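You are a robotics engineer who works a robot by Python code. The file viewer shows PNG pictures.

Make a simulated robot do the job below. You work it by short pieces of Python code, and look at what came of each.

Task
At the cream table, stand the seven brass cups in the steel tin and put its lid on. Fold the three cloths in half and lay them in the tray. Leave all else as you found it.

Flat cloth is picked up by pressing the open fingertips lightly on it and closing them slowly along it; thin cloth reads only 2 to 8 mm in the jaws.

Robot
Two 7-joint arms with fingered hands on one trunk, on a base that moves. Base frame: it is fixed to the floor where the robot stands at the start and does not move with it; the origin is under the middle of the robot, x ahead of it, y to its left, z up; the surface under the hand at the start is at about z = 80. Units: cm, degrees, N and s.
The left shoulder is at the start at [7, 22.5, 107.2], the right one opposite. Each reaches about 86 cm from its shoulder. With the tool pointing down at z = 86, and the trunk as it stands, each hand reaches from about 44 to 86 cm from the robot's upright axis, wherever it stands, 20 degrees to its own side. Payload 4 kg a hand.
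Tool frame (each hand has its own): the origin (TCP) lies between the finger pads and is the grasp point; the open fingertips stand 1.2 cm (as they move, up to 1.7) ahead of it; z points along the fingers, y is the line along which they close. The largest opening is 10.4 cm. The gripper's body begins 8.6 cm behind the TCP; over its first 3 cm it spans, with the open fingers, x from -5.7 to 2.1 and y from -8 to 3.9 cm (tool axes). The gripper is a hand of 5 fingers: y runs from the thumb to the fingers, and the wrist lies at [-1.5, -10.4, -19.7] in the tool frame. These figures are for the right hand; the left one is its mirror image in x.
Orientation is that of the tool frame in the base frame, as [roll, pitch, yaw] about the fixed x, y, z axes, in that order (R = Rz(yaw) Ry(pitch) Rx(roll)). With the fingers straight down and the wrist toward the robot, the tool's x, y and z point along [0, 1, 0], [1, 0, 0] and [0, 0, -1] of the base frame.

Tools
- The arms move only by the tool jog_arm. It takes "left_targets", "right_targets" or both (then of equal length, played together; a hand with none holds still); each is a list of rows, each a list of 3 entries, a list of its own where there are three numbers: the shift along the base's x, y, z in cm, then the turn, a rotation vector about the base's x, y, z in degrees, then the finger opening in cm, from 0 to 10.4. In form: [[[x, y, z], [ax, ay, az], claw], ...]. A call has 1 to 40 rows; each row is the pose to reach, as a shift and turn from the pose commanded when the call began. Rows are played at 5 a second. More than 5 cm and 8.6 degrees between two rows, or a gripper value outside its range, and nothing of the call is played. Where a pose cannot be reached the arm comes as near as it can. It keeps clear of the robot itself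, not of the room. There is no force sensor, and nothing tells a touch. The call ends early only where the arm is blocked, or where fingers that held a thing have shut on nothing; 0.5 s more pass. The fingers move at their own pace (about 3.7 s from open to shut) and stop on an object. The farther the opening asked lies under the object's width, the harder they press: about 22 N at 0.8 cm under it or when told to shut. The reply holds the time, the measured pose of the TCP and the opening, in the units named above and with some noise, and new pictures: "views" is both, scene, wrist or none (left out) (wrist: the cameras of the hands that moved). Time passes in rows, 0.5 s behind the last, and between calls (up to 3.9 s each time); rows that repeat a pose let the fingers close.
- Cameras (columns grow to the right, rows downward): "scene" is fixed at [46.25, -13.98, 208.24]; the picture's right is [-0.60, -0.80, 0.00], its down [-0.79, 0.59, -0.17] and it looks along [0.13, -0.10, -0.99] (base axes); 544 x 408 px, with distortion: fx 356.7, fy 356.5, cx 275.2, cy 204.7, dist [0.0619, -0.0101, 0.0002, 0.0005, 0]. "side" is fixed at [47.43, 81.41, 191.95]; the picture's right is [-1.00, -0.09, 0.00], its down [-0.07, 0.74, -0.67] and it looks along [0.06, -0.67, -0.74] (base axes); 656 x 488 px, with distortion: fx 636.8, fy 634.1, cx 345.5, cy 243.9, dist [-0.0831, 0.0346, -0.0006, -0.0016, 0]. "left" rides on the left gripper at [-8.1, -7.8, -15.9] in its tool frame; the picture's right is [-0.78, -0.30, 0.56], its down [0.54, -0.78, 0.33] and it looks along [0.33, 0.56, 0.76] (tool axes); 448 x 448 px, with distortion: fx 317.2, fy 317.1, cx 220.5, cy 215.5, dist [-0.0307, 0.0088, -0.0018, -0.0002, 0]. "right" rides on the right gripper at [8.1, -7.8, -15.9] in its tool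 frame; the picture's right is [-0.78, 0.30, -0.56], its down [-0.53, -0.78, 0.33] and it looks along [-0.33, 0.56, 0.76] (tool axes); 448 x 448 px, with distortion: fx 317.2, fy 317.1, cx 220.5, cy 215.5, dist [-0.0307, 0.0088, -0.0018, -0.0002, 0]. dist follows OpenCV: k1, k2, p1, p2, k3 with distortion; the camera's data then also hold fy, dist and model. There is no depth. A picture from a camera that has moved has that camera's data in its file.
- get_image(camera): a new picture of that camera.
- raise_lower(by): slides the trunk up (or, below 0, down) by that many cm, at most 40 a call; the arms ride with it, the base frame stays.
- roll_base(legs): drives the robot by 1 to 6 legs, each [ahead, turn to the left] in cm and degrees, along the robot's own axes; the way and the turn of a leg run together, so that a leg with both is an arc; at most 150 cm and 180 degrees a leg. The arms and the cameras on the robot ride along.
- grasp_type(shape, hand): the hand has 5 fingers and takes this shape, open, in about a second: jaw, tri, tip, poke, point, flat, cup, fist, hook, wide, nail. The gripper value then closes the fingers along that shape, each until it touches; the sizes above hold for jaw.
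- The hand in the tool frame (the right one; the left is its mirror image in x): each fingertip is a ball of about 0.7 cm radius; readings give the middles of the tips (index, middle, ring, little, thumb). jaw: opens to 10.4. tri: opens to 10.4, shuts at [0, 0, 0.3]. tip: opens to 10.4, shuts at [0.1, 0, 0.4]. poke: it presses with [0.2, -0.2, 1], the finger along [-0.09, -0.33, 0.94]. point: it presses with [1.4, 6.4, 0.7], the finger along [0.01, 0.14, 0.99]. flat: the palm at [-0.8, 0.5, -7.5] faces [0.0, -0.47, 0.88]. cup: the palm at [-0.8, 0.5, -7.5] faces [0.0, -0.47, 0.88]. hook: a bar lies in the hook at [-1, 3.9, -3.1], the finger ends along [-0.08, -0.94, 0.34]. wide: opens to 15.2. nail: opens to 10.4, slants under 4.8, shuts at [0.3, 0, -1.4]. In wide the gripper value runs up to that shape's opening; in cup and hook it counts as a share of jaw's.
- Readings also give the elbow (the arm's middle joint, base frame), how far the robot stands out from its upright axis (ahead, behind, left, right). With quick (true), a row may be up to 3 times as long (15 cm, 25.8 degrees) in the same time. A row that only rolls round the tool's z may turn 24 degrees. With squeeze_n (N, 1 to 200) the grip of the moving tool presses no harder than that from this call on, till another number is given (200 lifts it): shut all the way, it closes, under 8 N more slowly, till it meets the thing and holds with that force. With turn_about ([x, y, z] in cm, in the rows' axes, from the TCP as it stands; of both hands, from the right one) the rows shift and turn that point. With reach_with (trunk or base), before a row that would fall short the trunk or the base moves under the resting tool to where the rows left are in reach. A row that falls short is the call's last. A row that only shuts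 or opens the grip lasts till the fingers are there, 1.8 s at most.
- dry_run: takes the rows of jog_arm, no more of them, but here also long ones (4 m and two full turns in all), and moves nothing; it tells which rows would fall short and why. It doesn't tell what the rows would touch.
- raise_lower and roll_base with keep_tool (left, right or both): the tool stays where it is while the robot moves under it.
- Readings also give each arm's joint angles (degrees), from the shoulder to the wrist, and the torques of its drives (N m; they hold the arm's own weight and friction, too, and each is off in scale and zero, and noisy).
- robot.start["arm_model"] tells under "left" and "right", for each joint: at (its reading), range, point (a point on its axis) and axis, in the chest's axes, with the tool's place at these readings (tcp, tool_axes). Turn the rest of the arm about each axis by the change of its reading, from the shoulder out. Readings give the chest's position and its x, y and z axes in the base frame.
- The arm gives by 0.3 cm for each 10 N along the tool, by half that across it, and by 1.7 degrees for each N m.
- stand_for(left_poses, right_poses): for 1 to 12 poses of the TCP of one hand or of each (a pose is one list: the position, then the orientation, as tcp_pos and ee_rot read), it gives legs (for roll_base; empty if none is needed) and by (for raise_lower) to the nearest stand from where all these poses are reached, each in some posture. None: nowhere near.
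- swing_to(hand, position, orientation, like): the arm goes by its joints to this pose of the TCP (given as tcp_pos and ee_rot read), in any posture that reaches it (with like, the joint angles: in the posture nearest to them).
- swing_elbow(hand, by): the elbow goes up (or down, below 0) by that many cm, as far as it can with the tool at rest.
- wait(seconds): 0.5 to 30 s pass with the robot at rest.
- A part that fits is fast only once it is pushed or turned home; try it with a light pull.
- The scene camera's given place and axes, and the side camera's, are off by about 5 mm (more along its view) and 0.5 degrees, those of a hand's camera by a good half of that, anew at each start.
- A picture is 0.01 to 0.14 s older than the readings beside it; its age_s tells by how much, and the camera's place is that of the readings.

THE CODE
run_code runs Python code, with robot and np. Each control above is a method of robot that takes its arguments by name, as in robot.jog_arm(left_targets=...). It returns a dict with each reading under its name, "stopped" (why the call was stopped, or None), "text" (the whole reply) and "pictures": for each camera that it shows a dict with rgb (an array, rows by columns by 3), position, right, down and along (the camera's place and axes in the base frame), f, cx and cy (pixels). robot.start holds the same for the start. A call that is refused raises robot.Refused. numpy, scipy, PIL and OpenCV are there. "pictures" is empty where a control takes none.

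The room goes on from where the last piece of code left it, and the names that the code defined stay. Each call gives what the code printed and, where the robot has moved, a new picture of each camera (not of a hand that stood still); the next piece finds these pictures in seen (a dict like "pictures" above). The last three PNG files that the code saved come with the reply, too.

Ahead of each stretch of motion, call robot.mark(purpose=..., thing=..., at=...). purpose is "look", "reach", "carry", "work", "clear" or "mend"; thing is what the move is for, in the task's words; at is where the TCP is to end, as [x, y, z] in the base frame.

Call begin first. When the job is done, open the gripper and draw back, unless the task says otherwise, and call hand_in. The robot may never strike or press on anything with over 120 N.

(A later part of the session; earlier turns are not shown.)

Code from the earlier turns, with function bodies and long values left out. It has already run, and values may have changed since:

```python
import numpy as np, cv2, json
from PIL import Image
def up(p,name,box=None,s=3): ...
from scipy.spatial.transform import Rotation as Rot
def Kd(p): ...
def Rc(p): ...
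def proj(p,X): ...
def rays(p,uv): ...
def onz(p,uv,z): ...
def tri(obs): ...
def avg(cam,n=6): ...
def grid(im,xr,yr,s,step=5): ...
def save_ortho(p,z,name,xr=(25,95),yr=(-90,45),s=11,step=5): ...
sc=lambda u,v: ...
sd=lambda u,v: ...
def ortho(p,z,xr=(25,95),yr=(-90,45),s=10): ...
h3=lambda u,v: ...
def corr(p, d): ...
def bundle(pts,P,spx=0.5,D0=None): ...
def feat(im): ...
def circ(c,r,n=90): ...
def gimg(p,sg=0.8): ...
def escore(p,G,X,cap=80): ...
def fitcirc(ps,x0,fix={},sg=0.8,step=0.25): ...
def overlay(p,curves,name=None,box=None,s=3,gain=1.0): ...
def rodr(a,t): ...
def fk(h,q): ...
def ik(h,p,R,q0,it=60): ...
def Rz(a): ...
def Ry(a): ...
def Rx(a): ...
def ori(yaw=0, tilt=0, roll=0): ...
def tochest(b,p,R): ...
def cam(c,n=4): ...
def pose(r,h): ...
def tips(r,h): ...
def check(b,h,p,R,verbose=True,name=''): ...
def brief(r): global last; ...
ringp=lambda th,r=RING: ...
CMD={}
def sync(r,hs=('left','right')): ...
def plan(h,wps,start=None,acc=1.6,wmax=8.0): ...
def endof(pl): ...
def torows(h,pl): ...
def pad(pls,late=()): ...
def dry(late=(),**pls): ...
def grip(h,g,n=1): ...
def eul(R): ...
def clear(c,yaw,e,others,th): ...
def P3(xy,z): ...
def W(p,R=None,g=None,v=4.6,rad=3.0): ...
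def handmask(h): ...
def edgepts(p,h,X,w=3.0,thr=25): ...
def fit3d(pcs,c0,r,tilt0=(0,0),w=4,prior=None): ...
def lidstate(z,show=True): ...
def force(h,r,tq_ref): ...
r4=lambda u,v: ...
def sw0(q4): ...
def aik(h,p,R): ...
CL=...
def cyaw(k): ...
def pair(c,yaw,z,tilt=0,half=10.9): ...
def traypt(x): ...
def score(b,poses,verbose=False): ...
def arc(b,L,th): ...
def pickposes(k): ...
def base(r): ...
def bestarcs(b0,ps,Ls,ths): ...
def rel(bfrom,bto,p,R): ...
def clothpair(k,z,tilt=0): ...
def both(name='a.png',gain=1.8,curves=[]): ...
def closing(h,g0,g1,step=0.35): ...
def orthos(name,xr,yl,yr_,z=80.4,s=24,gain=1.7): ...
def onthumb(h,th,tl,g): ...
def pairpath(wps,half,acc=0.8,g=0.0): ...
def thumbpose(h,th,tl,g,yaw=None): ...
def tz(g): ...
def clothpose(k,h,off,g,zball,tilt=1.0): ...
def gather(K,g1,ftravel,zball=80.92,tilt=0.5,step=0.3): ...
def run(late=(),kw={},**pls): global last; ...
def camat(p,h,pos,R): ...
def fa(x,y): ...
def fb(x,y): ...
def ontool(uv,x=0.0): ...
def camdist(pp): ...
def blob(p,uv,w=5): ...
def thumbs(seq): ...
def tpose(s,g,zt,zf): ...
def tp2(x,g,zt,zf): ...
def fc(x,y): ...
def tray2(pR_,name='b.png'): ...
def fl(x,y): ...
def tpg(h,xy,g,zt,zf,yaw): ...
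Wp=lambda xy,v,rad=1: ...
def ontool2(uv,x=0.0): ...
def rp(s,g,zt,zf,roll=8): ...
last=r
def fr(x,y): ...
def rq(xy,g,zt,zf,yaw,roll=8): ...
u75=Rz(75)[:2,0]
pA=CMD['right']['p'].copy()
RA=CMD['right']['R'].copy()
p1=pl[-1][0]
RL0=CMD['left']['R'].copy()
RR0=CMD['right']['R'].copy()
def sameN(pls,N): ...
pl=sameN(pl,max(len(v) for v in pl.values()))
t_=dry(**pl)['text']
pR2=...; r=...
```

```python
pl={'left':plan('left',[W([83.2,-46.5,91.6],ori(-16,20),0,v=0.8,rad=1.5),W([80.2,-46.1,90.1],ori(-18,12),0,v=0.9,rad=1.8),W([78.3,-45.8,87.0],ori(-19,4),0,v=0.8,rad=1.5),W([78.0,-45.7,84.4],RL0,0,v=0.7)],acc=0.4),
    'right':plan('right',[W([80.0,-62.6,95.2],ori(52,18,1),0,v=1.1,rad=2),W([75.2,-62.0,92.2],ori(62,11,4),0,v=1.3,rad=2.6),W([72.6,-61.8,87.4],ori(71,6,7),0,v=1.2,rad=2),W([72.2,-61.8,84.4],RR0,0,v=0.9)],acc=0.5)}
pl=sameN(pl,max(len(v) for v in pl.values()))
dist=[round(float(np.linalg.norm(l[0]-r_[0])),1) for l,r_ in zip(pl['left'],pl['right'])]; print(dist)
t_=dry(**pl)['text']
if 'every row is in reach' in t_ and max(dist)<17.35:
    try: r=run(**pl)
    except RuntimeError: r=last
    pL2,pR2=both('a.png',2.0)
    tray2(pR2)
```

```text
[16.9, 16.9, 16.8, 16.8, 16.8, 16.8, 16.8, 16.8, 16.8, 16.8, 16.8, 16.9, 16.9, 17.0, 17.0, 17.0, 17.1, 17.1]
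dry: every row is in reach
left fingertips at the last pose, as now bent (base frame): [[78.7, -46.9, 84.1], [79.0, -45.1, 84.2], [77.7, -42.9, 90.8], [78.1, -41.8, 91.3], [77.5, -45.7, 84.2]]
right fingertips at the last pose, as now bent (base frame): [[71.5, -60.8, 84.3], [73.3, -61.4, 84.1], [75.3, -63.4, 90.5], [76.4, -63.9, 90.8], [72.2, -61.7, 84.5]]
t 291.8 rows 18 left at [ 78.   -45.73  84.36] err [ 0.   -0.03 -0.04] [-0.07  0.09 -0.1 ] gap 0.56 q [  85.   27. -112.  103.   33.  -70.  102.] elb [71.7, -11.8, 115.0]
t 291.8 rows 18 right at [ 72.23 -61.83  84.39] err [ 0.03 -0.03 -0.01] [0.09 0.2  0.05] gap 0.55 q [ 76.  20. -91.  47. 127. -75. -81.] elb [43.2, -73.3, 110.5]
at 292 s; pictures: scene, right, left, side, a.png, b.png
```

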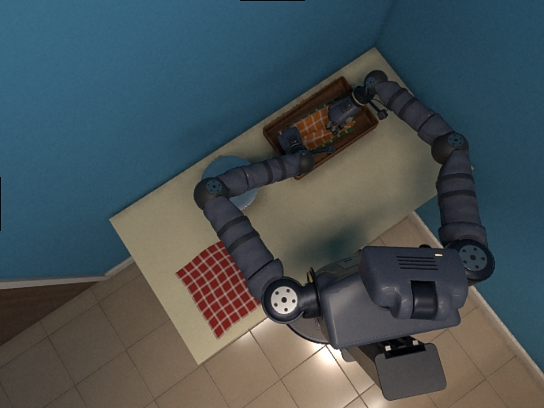

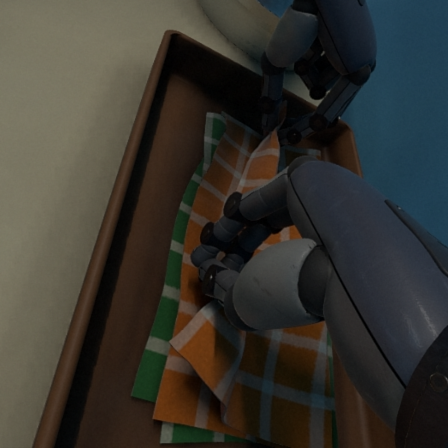

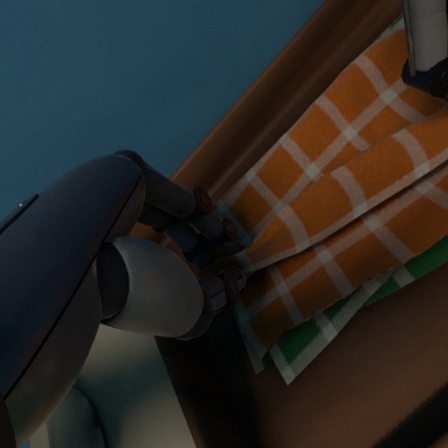

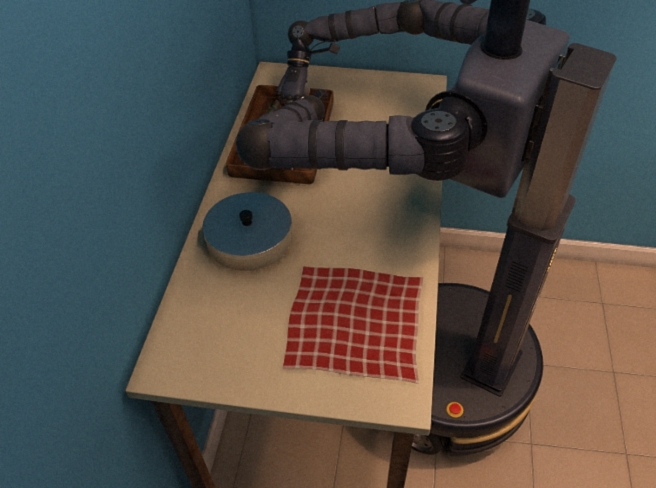

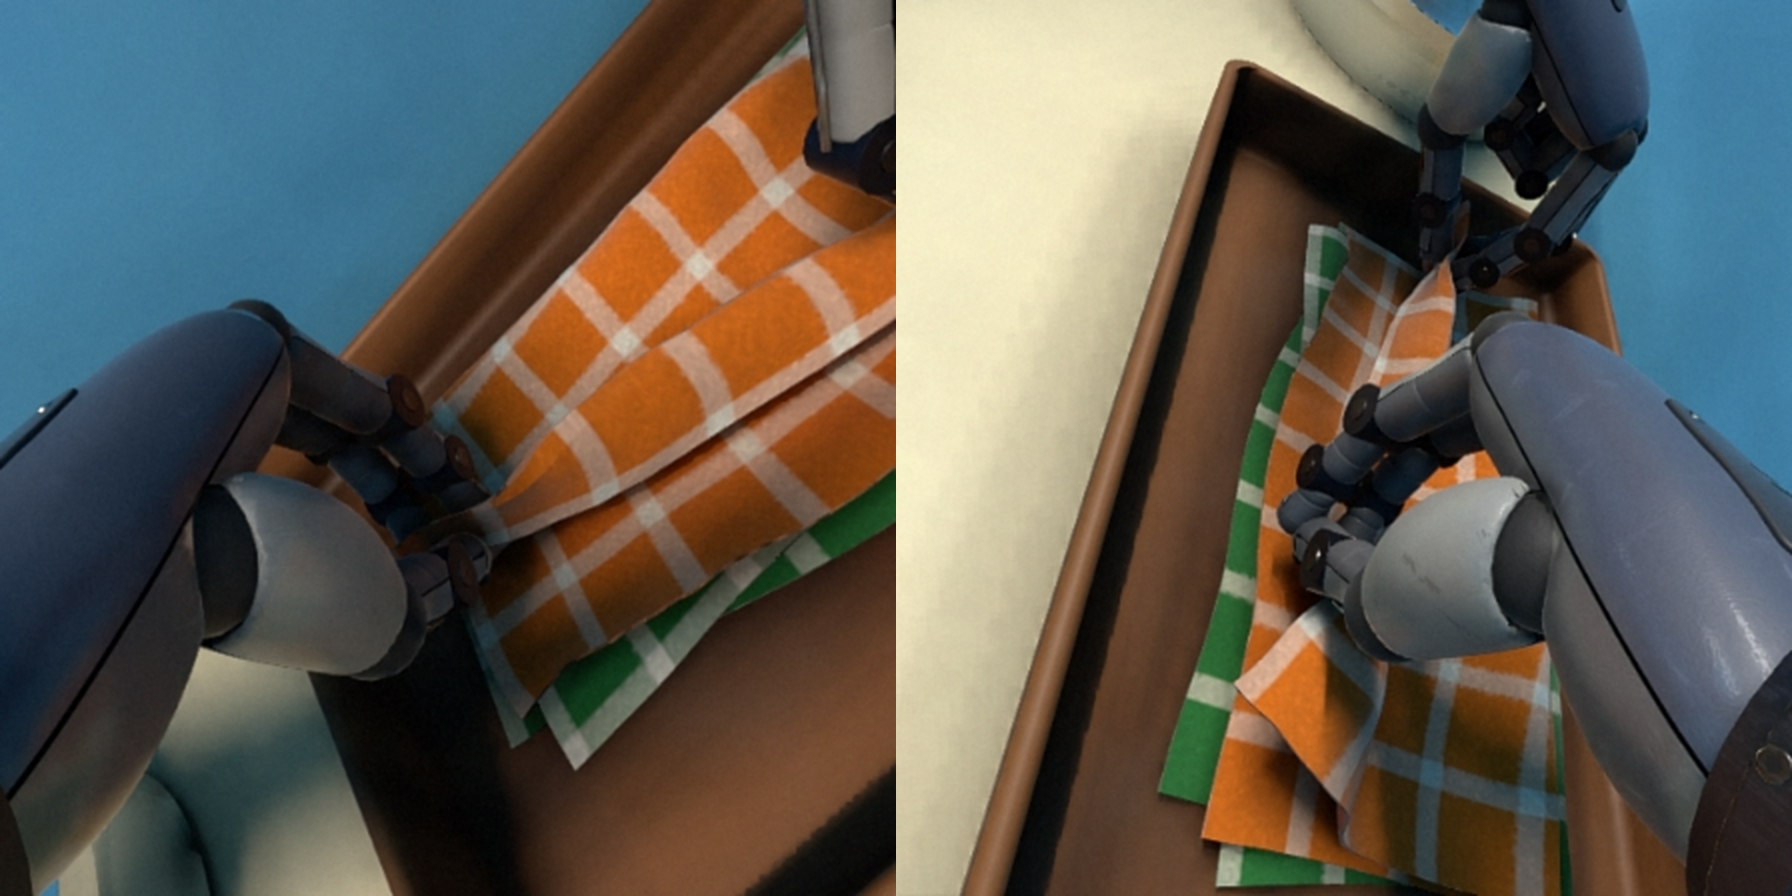

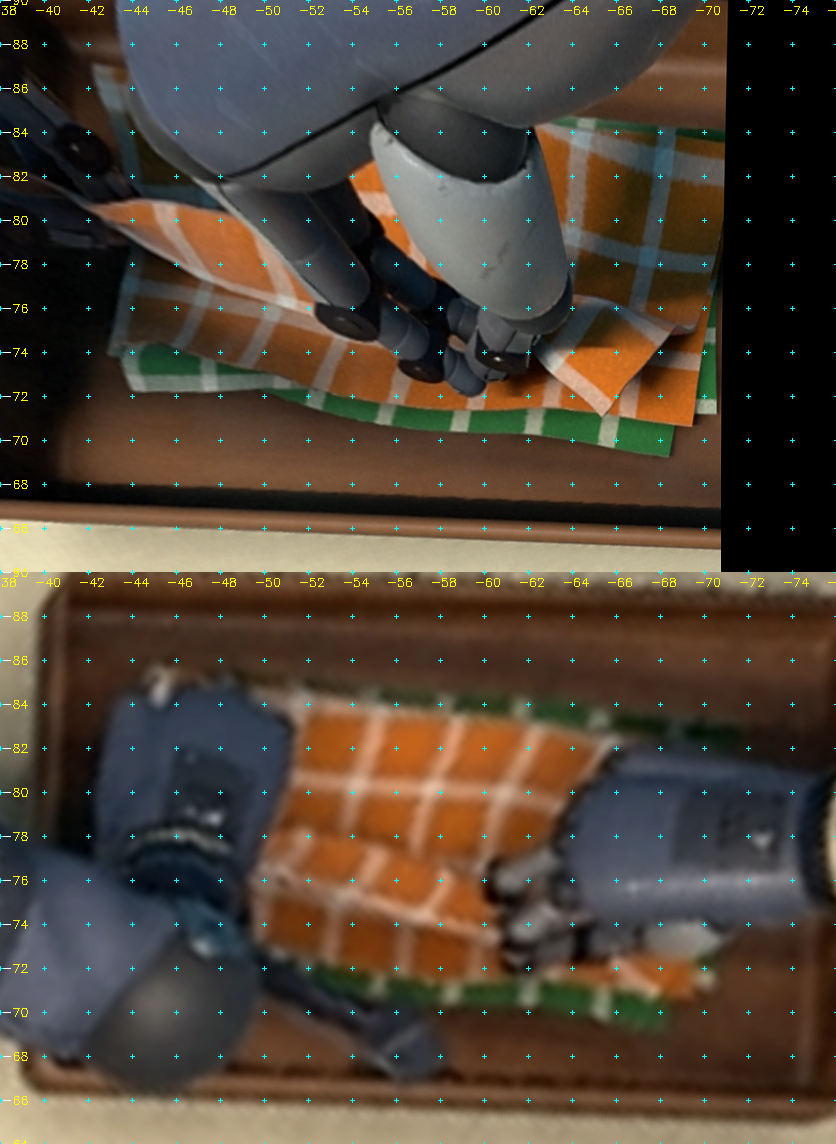

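```python
up={'left':plan('left',[W([78.0,-45.7,87.5],ori(-19,5),0,v=1.1,rad=1.5),W([80.2,-46.0,90.8],ori(-18,12),0,v=1.1,rad=1.8),W([85.0,-46.7,90.8],ori(-16,20),0,v=1.0)],acc=0.5),
    'right':plan('right',[W([72.5,-61.8,88.5],ori(70,6,7),0,v=1.5,rad=2),W([75.8,-62.2,93.2],ori(62,11,4),0,v=1.5,rad=2.4),W([82.0,-63.1,93.6],ori(52,18,1),0,v=1.4)],acc=0.7)}
up=sameN(up,max(len(v) for v in up.values()))
save={h:dict(CMD[h]) for h in CMD}
for h in CMD: CMD[h]=endof(up[h])
dn={'left':plan('left',[W([83.7,-46.5,89.8],ori(-17,16),0,v=0.7,rad=1),W([81.0,-46.1,87.0],ori(-19,8),0,v=0.8,rad=1.5),W([78.2,-45.7,84.4],RL0,0,v=0.8)],acc=0.4),
    'right':plan('right',[W([79.6,-62.7,92.0],ori(58,14,3),0,v=1.0,rad=1.5),W([75.6,-62.2,87.6],ori(68,8,6),0,v=1.15,rad=2),W([72.4,-61.8,84.4],RR0,0,v=1.0)],acc=0.5)}
dn=sameN(dn,max(len(v) for v in dn.values()))
for h in CMD: CMD[h]=save[h]
pl={h:up[h]+dn[h] for h in CMD}
dist=[round(float(np.linalg.norm(l[0]-r_[0])),1) for l,r_ in zip(pl['left'],pl['right'])]; print(dist)
t_=dry(**pl)['text']
if 'every row is in reach' in t_ and max(dist)<17.35:
    try: r=run(**pl)
    except RuntimeError: r=last
    pL2,pR2=both('a.png',2.0)
    tray2(pR2)
    save_ortho(pL2,81.4,'c.png',(68,90),(-62,-40),30,2)
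```

```text
[17.1, 17.1, 17.0, 17.0, 17.0, 17.0, 16.9, 16.9, 16.9, 16.9, 16.9, 16.9, 16.9, 16.9, 16.9, 16.9, 16.9, 16.9, 16.9, 16.9, 16.9, 16.9, 16.9, 17.0, 17.0, 17.0, 17.0, 17.1, 17.1, 17.1]
dry: every row is in reach
left fingertips at the last pose, as now bent (base frame): [[78.9, -46.9, 84.1], [79.2, -45.1, 84.2], [77.9, -42.9, 90.8], [78.3, -41.8, 91.3], [77.7, -45.7, 84.2]]
right fingertips at the last pose, as now bent (base frame): [[71.7, -60.8, 84.3], [73.5, -61.4, 84.1], [75.5, -63.4, 90.5], [76.6, -63.9, 90.8], [72.4, -61.7, 84.5]]
t 298.2 rows 30 left at [ 78.23 -45.7   84.4 ] err [0.03 0.   0.  ] [-0.14 -0.1   0.1 ] gap 0.55 q [  85.   27. -112.  103.   33.  -70.  102.] elb [71.7, -11.8, 115.0]
t 298.2 rows 30 right at [ 72.43 -61.78  84.36] err [ 0.03  0.02 -0.04] [ 0.01 -0.09 -0.25] gap 0.55 q [ 75.  20. -90.  47. 125. -75. -80.] elb [43.2, -73.2, 110.2]
at 298 s; pictures: scene, side, a.png, b.png, c.png
```

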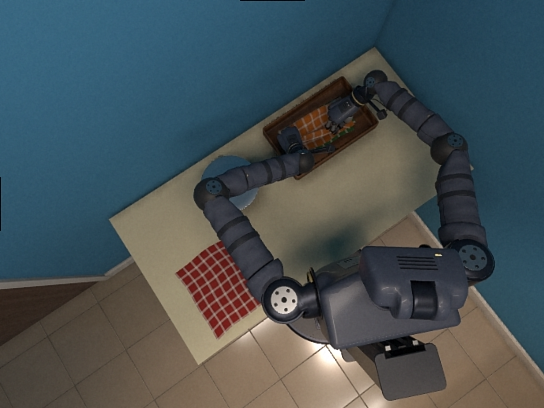

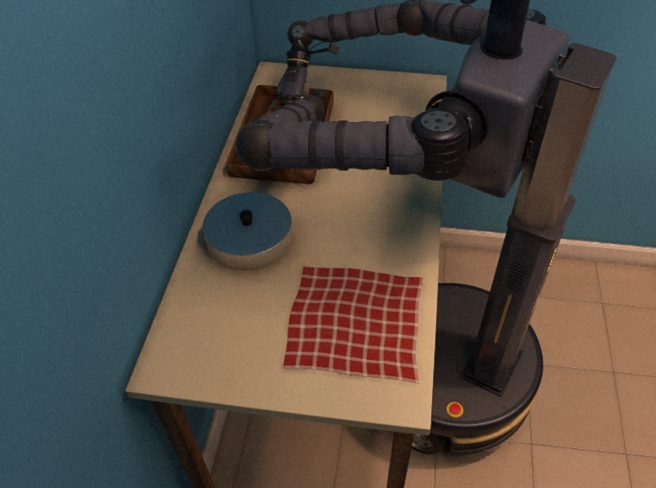

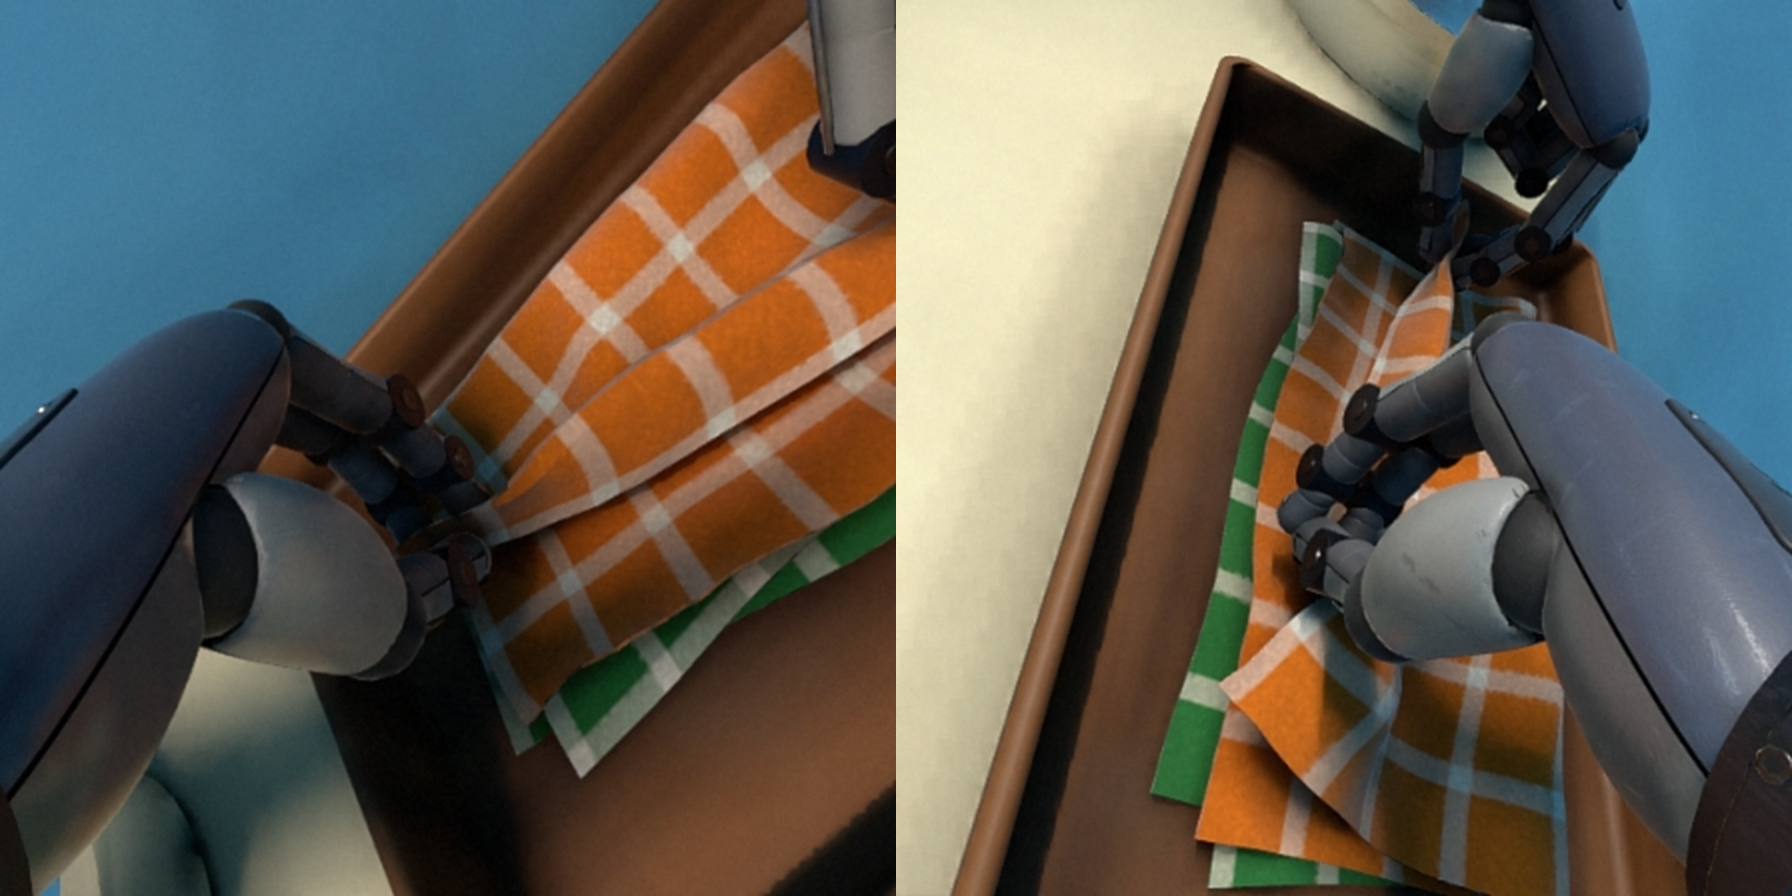

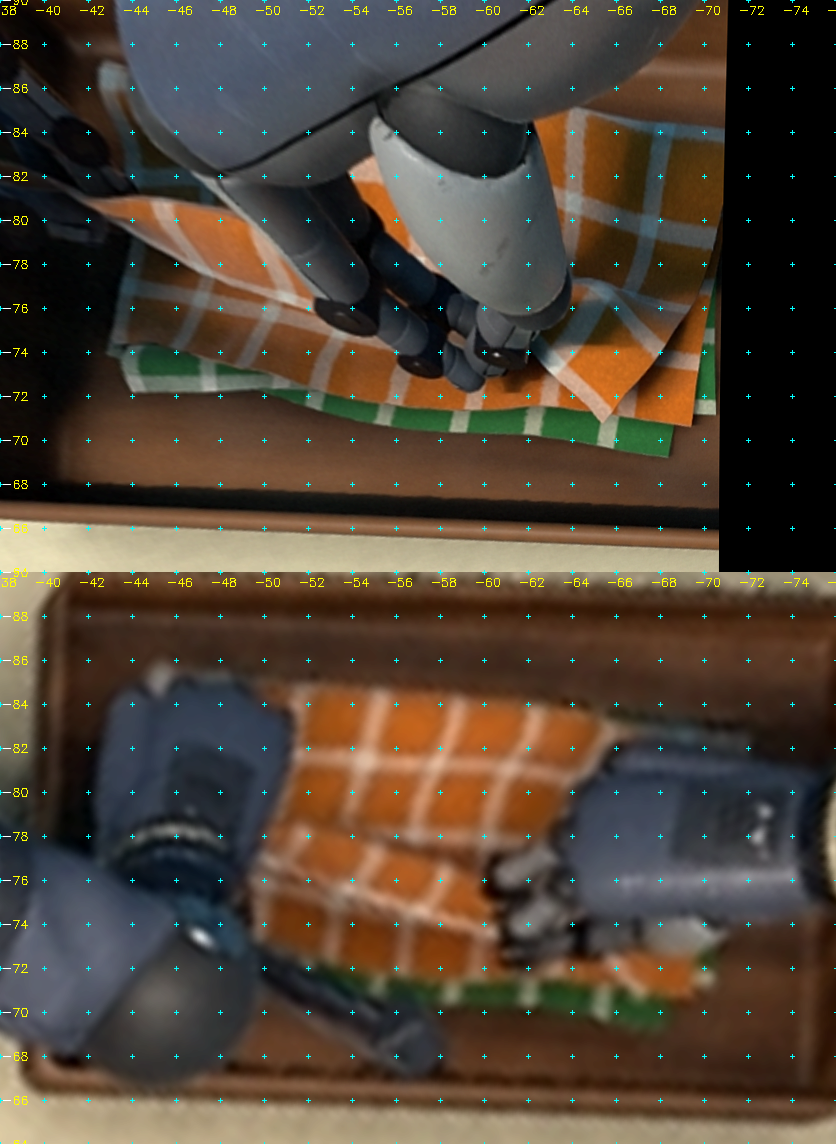

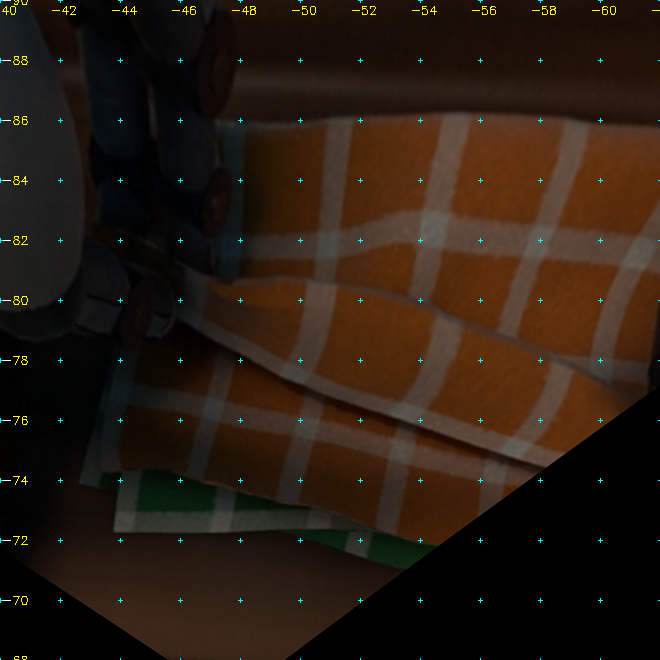

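```python
a1={'left':plan('left',[W([76.0,-45.3,84.1],RL0,0,v=0.6)],acc=0.3),'right':plan('right',[W([71.5,-62.1,84.1],RR0,0,v=0.6)],acc=0.3)}
a1=sameN(a1,5); pl={}
for h in CMD:
    e=endof(a1[h]); a2=[(e['p']+[0,0,0.12*i],e['R'],0.7+0.55*i) for i in range(1,6)]
    e=endof(a2)
    a3=plan(h,[W(e['p']+[0,0,6.0],e['R'],6.5,v=1.3)],start=e,acc=0.6)
    pl[h]=a1[h]+a2+a3
robot.mark(purpose='clear',thing='orange cloth',at=list(pl['right'][-1][0]))
try: r=run(**pl)
except RuntimeError: r=last
pL2,pR2=both('a.png',2.0)
a_=grid((ortho(pL2,81.3,(64,90),(-76,-38),22)*2.0).clip(0,255).astype(np.uint8),(64,90),(-76,-38),22,2)
b_=grid((ortho(pR2,81.3,(64,90),(-76,-38),22)*2.0).clip(0,255).astype(np.uint8),(64,90),(-76,-38),22,2)
Image.fromarray(np.vstack([a_,b_])).save('b.png')
```

```text
t 301.8 rows 16 left at [ 76.01 -45.3   90.74] err [0.01 0.   0.04] [-0.14 -0.1   0.1 ] gap 6.51 q [  92.   29. -109.  111.   40.  -76.  101.] elb [71.8, -10.8, 118.6]
t 301.8 rows 16 right at [ 71.55 -62.15  90.7 ] err [ 0.05 -0.05  0.  ] [-0.01 -0.19 -0.35] gap 6.47 q [ 81.  25. -90.  56. 126. -77. -74.] elb [41.8, -75.6, 113.6]
at 302 s; pictures: scene, right, left, side, a.png, b.png
```

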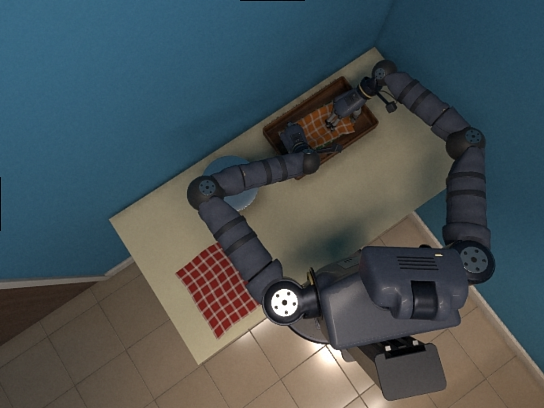

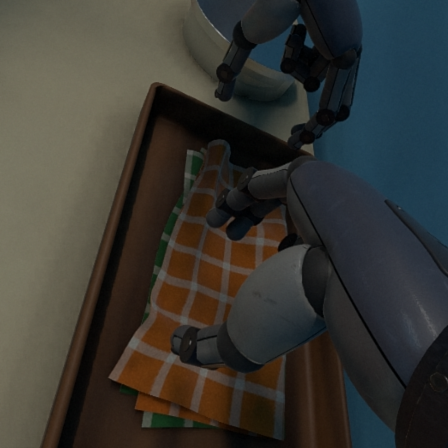

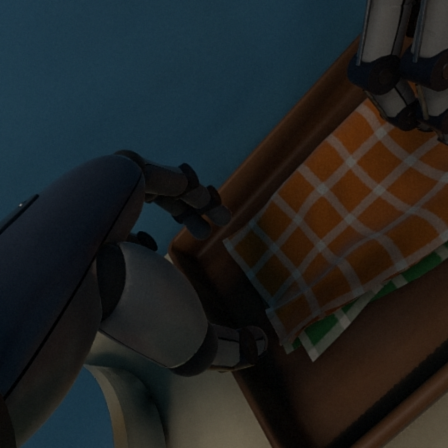

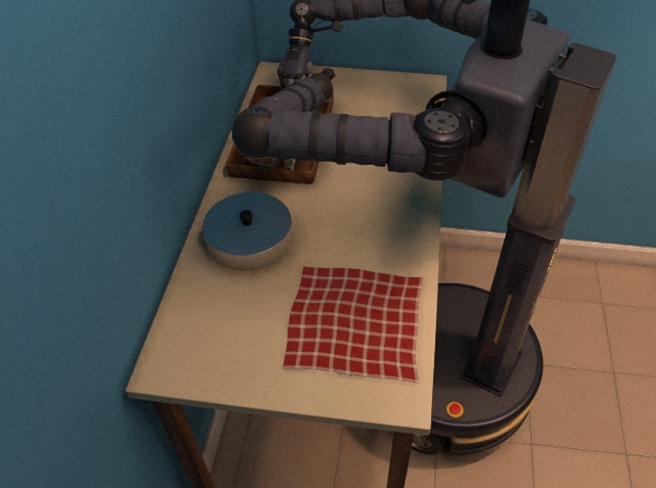

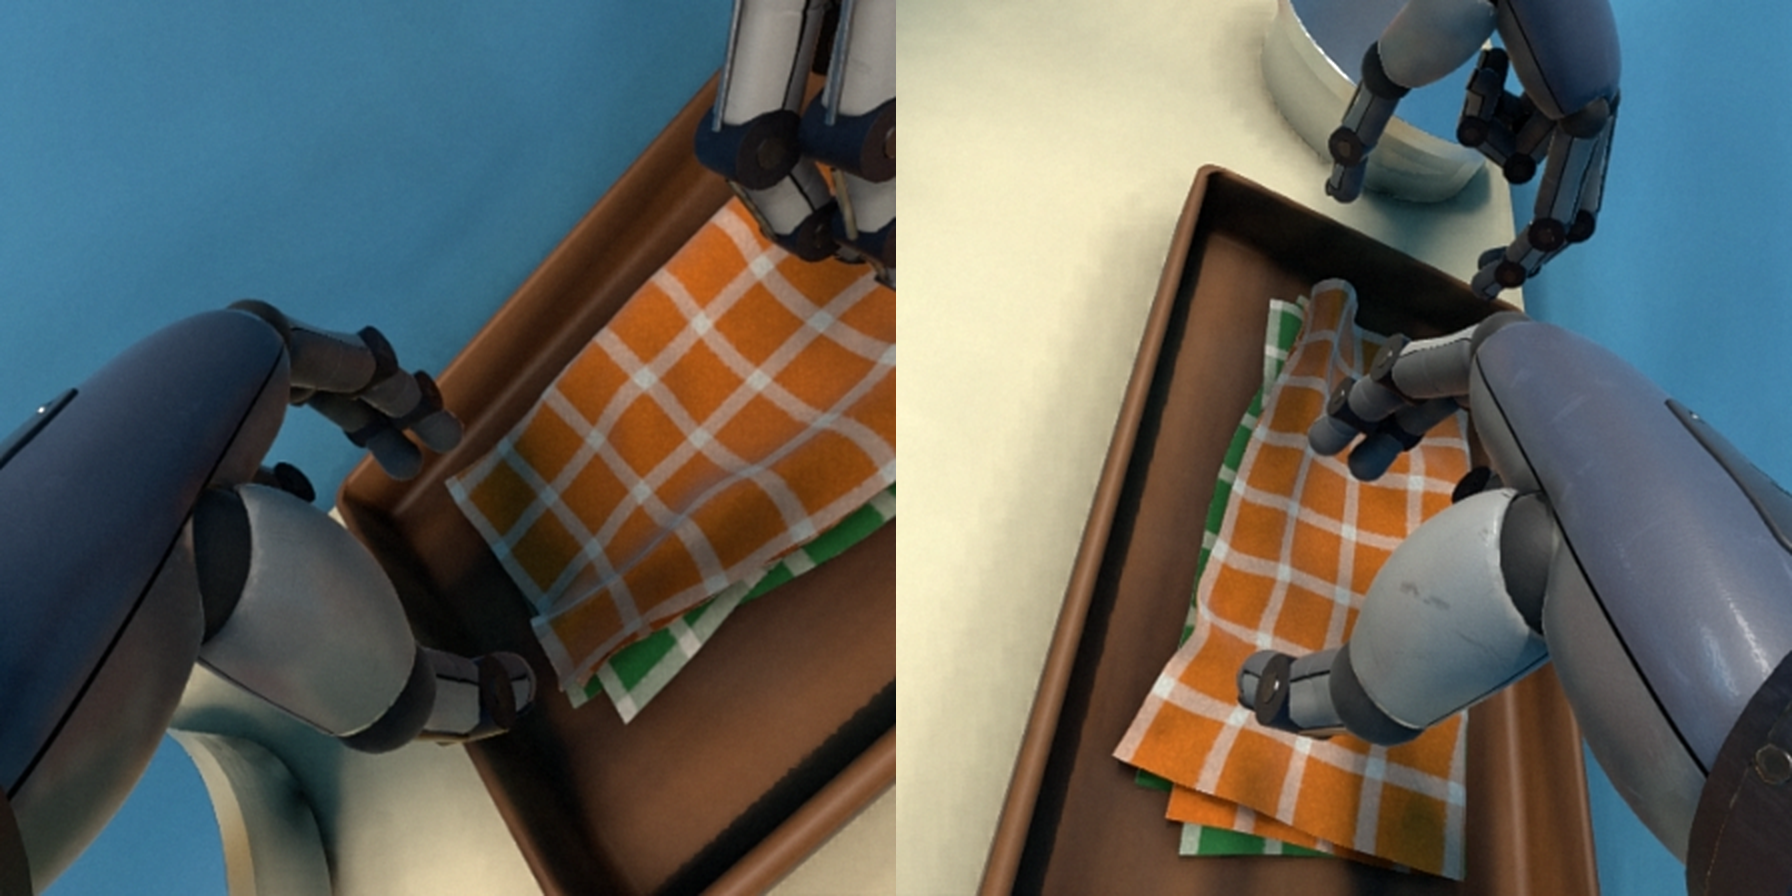

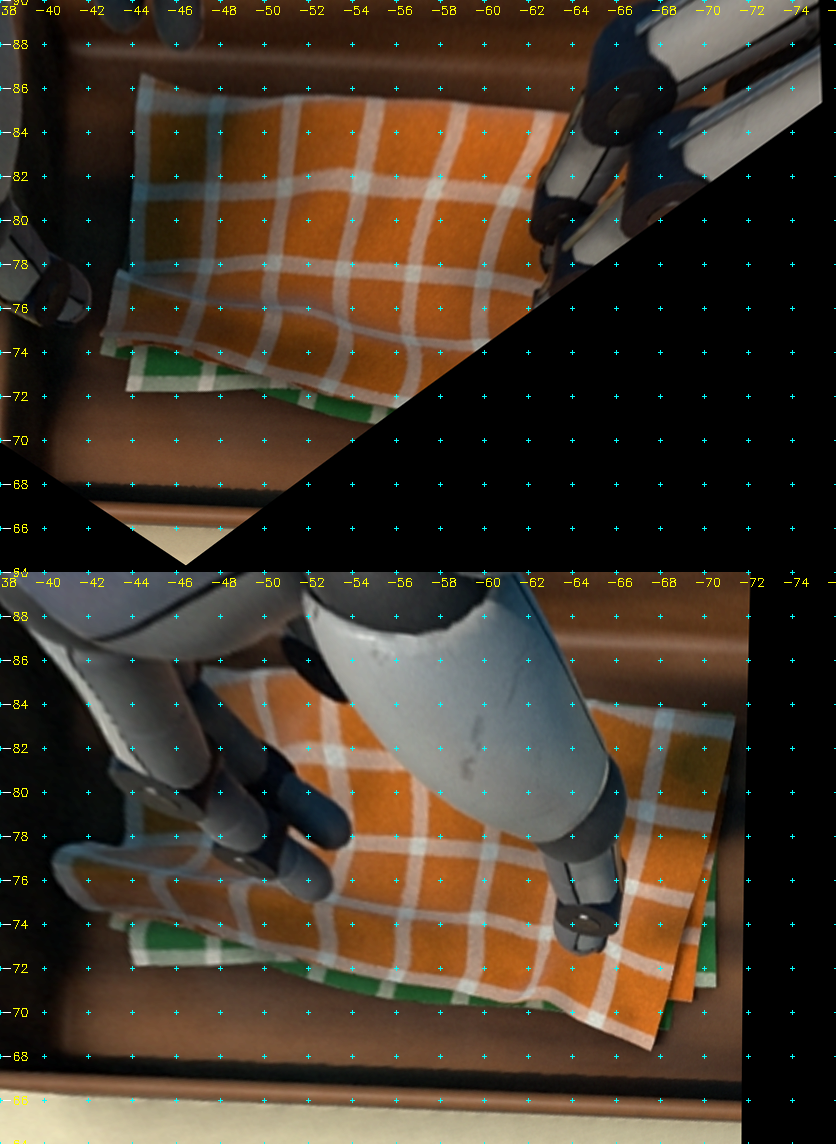

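```python
b0=base(last); print(b0)
ps=pickposes('red')
print(bestarcs(b0,ps,[-12,-14,-16,-18,-20,-22],range(30,50,2)))
for LEG in [(-16,38),(-18,40)]:
    b1=arc(b0,*LEG); print(np.round(b1,1))
    for h in CMD:
        p,R,g=clothpose('red',h,0.5,10.4,80.85,1.0); p=p.copy(); p[2]=93.0
        q=rel(b0,b1,p,R); print(h,q[0],[rel(arc(b0,LEG[0]*a,LEG[1]*a),b0,*q)[0].round(0).tolist()[:2] for a in (0.25,0.5,0.75,1)])
```

```text
(22.82, -28.31, -25.340180436078754, 11.079999999999998)
[(-12, 40, 21), (-14, 40, 23), (-16, 38, 24), (-18, 40, 26), (-20, 42, 28), (-22, 42, 31)]
[  7.2 -26.6  12.7  11.1]
left [ 83.24 -25.44  93.  ] [[78.0, -14.0], [71.0, -4.0], [63.0, 5.0], [53.0, 13.0]]
right [ 69.08 -42.18  93.  ] [[67.0, -33.0], [63.0, -24.0], [58.0, -16.0], [52.0, -9.0]]
[  5.3 -26.7  14.7  11.1]
left [ 84.85 -28.73  93.  ] [[80.0, -16.0], [73.0, -5.0], [64.0, 5.0], [53.0, 13.0]]
right [ 70.12 -44.96  93.  ] [[68.0, -35.0], [64.0, -25.0], [59.0, -17.0], [52.0, -9.0]]
at 302 s; pictures: none, as the robot has not moved
```

```python
LEG=(-18,40); b1=arc(b0,*LEG); pre={}
for h in CMD:
    p,R,g=clothpose('red',h,-3.0,10.4,80.85,1.0); p=p.copy(); p[2]=93.3
    pre[h]=rel(b0,b1,p,R)
pl={'left':plan('left',[W(CMD['left']['p']+[1.0,4,2.5],ori(-25,0),7.5,v=2.6,rad=2),W(pre['left'][0],pre['left'][1],10.4,v=3.0)],acc=1.0),
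    'right':plan('right',[W(pre['right'][0],pre['right'][1],10.4,v=4.6)],acc=1.2)}
pp=pad(pl,()); cd=camdist(pp); print(cd,[len(v) for v in pl.values()],{h:pre[h][0] for h in pre})
t_=dry(**pl)['text']
if 'every row is in reach' in t_ and min(cd)>6.0:
    robot.mark(purpose='reach',thing='red cloth',at=list(clothpose('red','right',-0.4,10.4,80.85,1.0)[0]))
    r=run(**pl)
    pL2=cam('left',3); pR2=cam('right',3)
    overlay(pR2,[],'a.png',None,2,2.0)
    r=robot.roll_base(legs=[list(LEG)]); last=r; sync(r); brief(r); print(base(r), r['stopped'])
    for h in CMD: CMD[h]['g']=10.4
    orthos('b.png',(34,70),(-4,20),(-16,8),z=80.3,s=22,gain=1.7)
```

```text
[19.8, 20.6, 21.8, 23.1, 24.3, 25.5, 26.4, 26.2, 24.7, 22.1, 19.6, 17.1, 14.6, 12.3, 10.1, 8.6, 7.7, 7.2] [9, 18] {'left': array([ 82.26, -26.38,  93.3 ]), 'right': array([ 67.53, -42.61,  93.3 ])}
dry: every row is in reach
left fingertips at the last pose, as now bent (base frame): [[84.3, -29.9, 93.0], [85.6, -28.6, 93.0], [83.6, -24.1, 98.9], [84.4, -23.2, 99.5], [79.6, -23.5, 92.9]]
right fingertips at the last pose, as now bent (base frame): [[71.2, -44.3, 93.0], [70.2, -45.8, 93.0], [65.4, -44.1, 98.8], [64.6, -44.9, 99.5], [64.4, -40.2, 92.9]]
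t 305.9 rows 18 left at [ 82.29 -26.42  93.3 ] err [ 0.03 -0.04  0.  ] [0.01 0.14 0.12] gap 10.04 q [ 103.   68. -116.  114.   68.  -42.   35.] elb [64.1, 10.1, 120.5]
t 305.9 rows 18 right at [ 67.6  -42.65  93.32] err [ 0.07 -0.04  0.02] [ 0.02 -0.14 -0.18] gap 10.04 q [  98.    3. -106.  107.   58.  -90.  119.] elb [49.2, -65.7, 121.9]
t 308.5 stopped None chest [5.29, -26.48, 118.14] hd 14.1
  left [50.09, 12.73, 93.36] [179.1, 0.1, 82.3] gap 10.04 q [103.1, 67.9, -115.4, 113.9, 68.0, -42.3, 34.7] elb [12.9, 29.4, 120.5]
  right [48.97, -9.17, 93.38] [179.0, 0.0, 92.5] gap 10.04 q [97.5, 3.4, -106.1, 106.8, 58.5, -90.2, 118.7] elb [49.5, -38.7, 121.9]
(5.29, -26.48, 14.075152120908596, 10.939999999999998) None
at 308 s; pictures: scene, right, left, side, a.png, b.png
```

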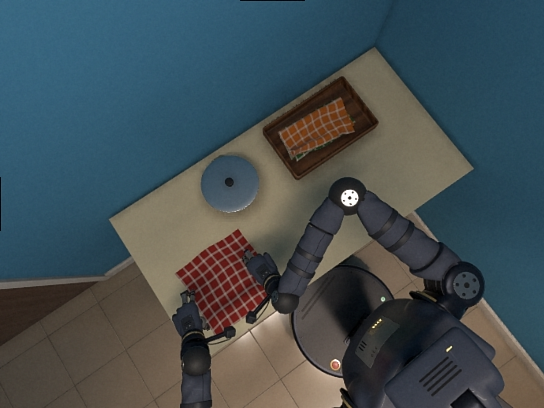

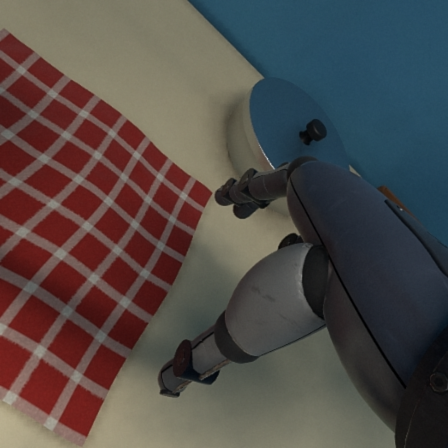

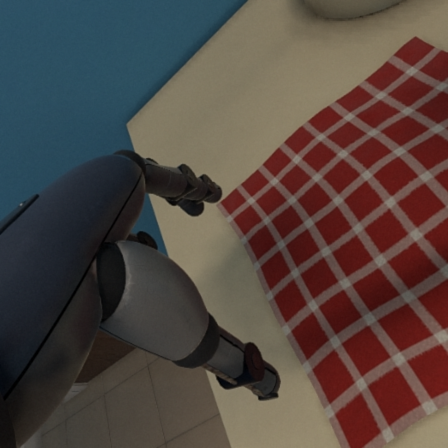

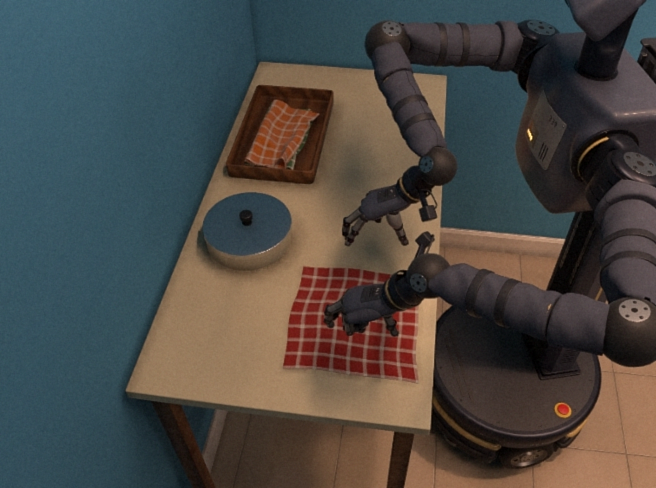

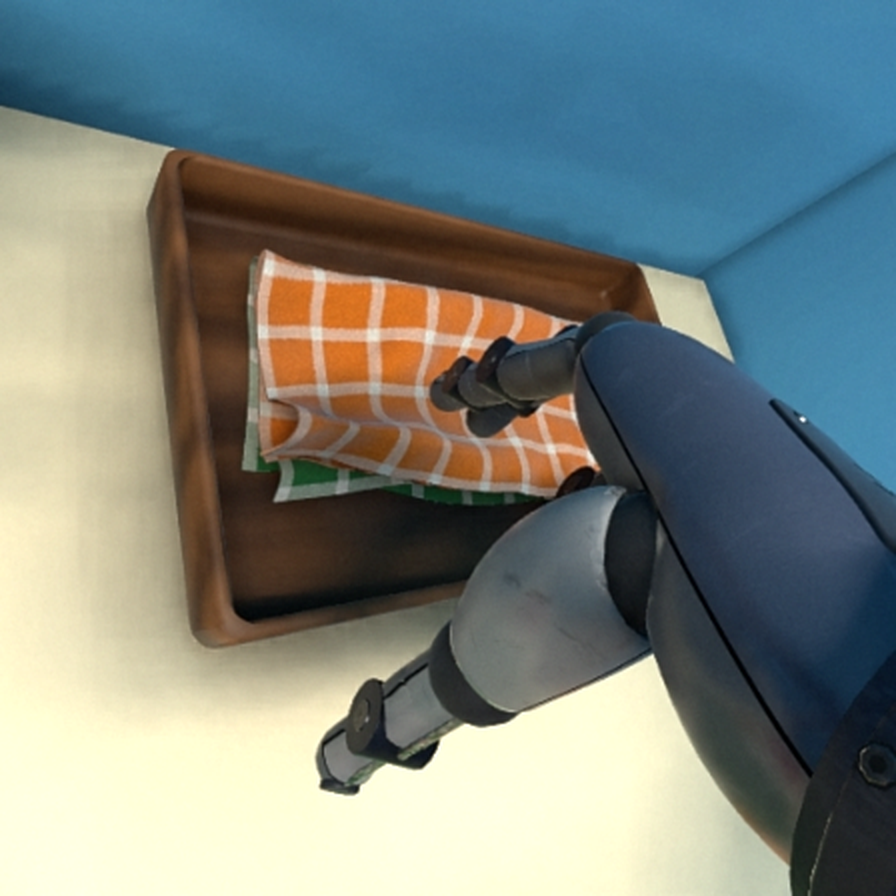

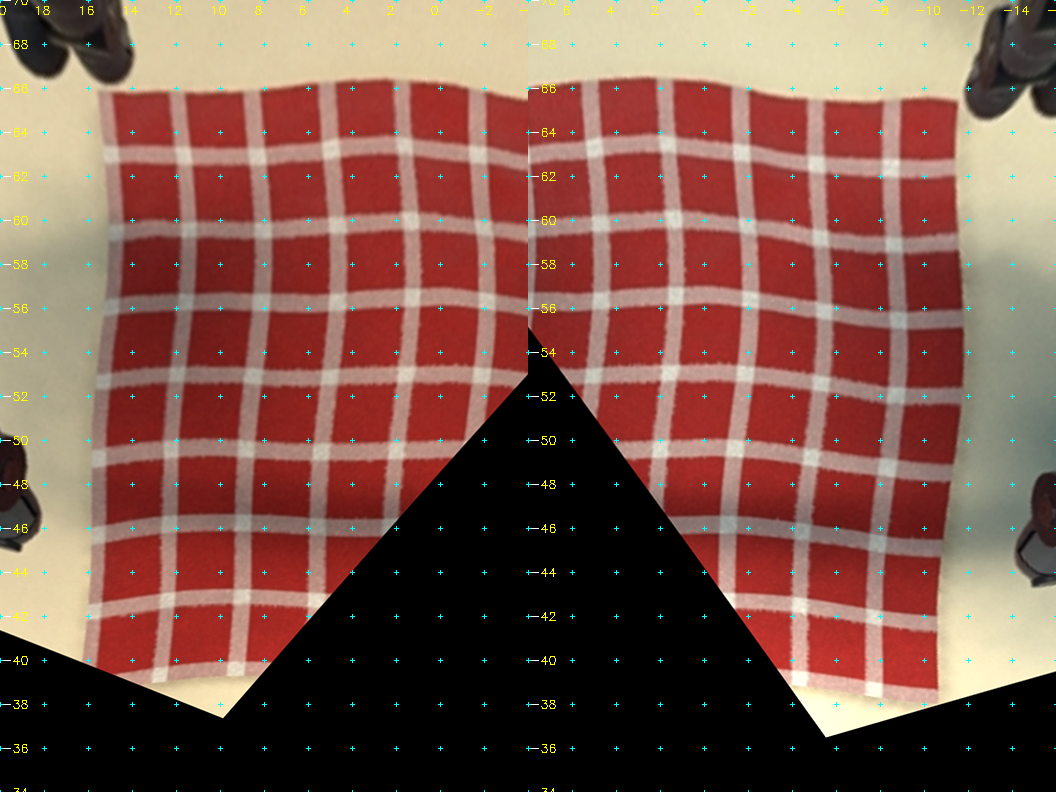

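```python
K='red'; CL['red']=(np.array([52.5,12.9]),np.array([51.85,-9.0])); OFF={'left':-0.35,'right':-0.35}
pl={}
for h in CMD:
    A=clothpose(K,h,OFF[h],10.4,84.5,1.0); B=clothpose(K,h,OFF[h],10.4,80.84,1.0)
    pl[h]=plan(h,[W(A[0],A[1],10.4,v=2.2,rad=1.5),W(B[0],B[1],10.4,v=0.8)],acc=0.8)
print(camdist(pad(pl,())))
r=run(**pl)
for h in CMD: print(h,tips(r,h)[[0,1,4]].round(2).tolist())
robot.mark(purpose='work',thing='red cloth',at=list(clothpose(K,'right',2,0,80.95,0.8)[0]))
r=gather(K,8.5,{'left':0.95,'right':0.95},zball=80.84,tilt=1.0)
orthos('b.png',(36,68),(0,20),(-16,4),z=80.3,s=26,gain=1.7)
```

```text
[7.2, 7.3, 7.3, 7.3, 7.2, 7.2, 7.2, 7.2, 7.2, 7.2]
t 311.0 rows 10 left at [52.18 12.86 81.16] err [ 0.03 -0.05  0.08] [-0.11 -0.09  0.  ] gap 10.04 q [  87.   60. -117.  102.   49.  -30.   48.] elb [17.6, 28.09, 115.9]
t 311.0 rows 10 right at [51.54 -8.99 81.17] err [ 0.04 -0.    0.09] [-0.09 -0.11 -0.3 ] gap 10.04 q [  86.    1. -116.   96.   46.  -80.  120.] elb [49.2, -37.6, 114.4]
left [[57.9, 11.21, 80.98], [58.15, 13.01, 80.81], [46.26, 13.5, 80.88]]
right [[57.21, -7.76, 80.94], [57.51, -9.54, 80.92], [45.58, -9.22, 80.81]]
t 314.0 rows 7 left at [52.14 12.89 81.35] err [-0.01 -0.02  0.15] [-0.09  0.11 -0.  ] gap 8.28 q [  87.   60. -118.  102.   50.  -30.   48.] elb [17.6, 28.1, 116.1]
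t 314.0 rows 7 right at [51.4  -9.04 81.3 ] err [-0.1  -0.05  0.1 ] [-0.02  0.4   0.1 ] gap 8.29 q [  86.    2. -116.   96.   46.  -80.  120.] elb [49.3, -37.8, 114.5]
left off -0.36 [[56.38, 11.59, 80.76], [56.66, 13.18, 80.99], [48.06, 13.43, 80.92]]
right off -0.45 [[55.86, -7.84, 80.83], [56.06, -9.63, 80.96], [46.76, -9.25, 80.94]]
at 314 s; pictures: scene, right, left, side, b.png
```

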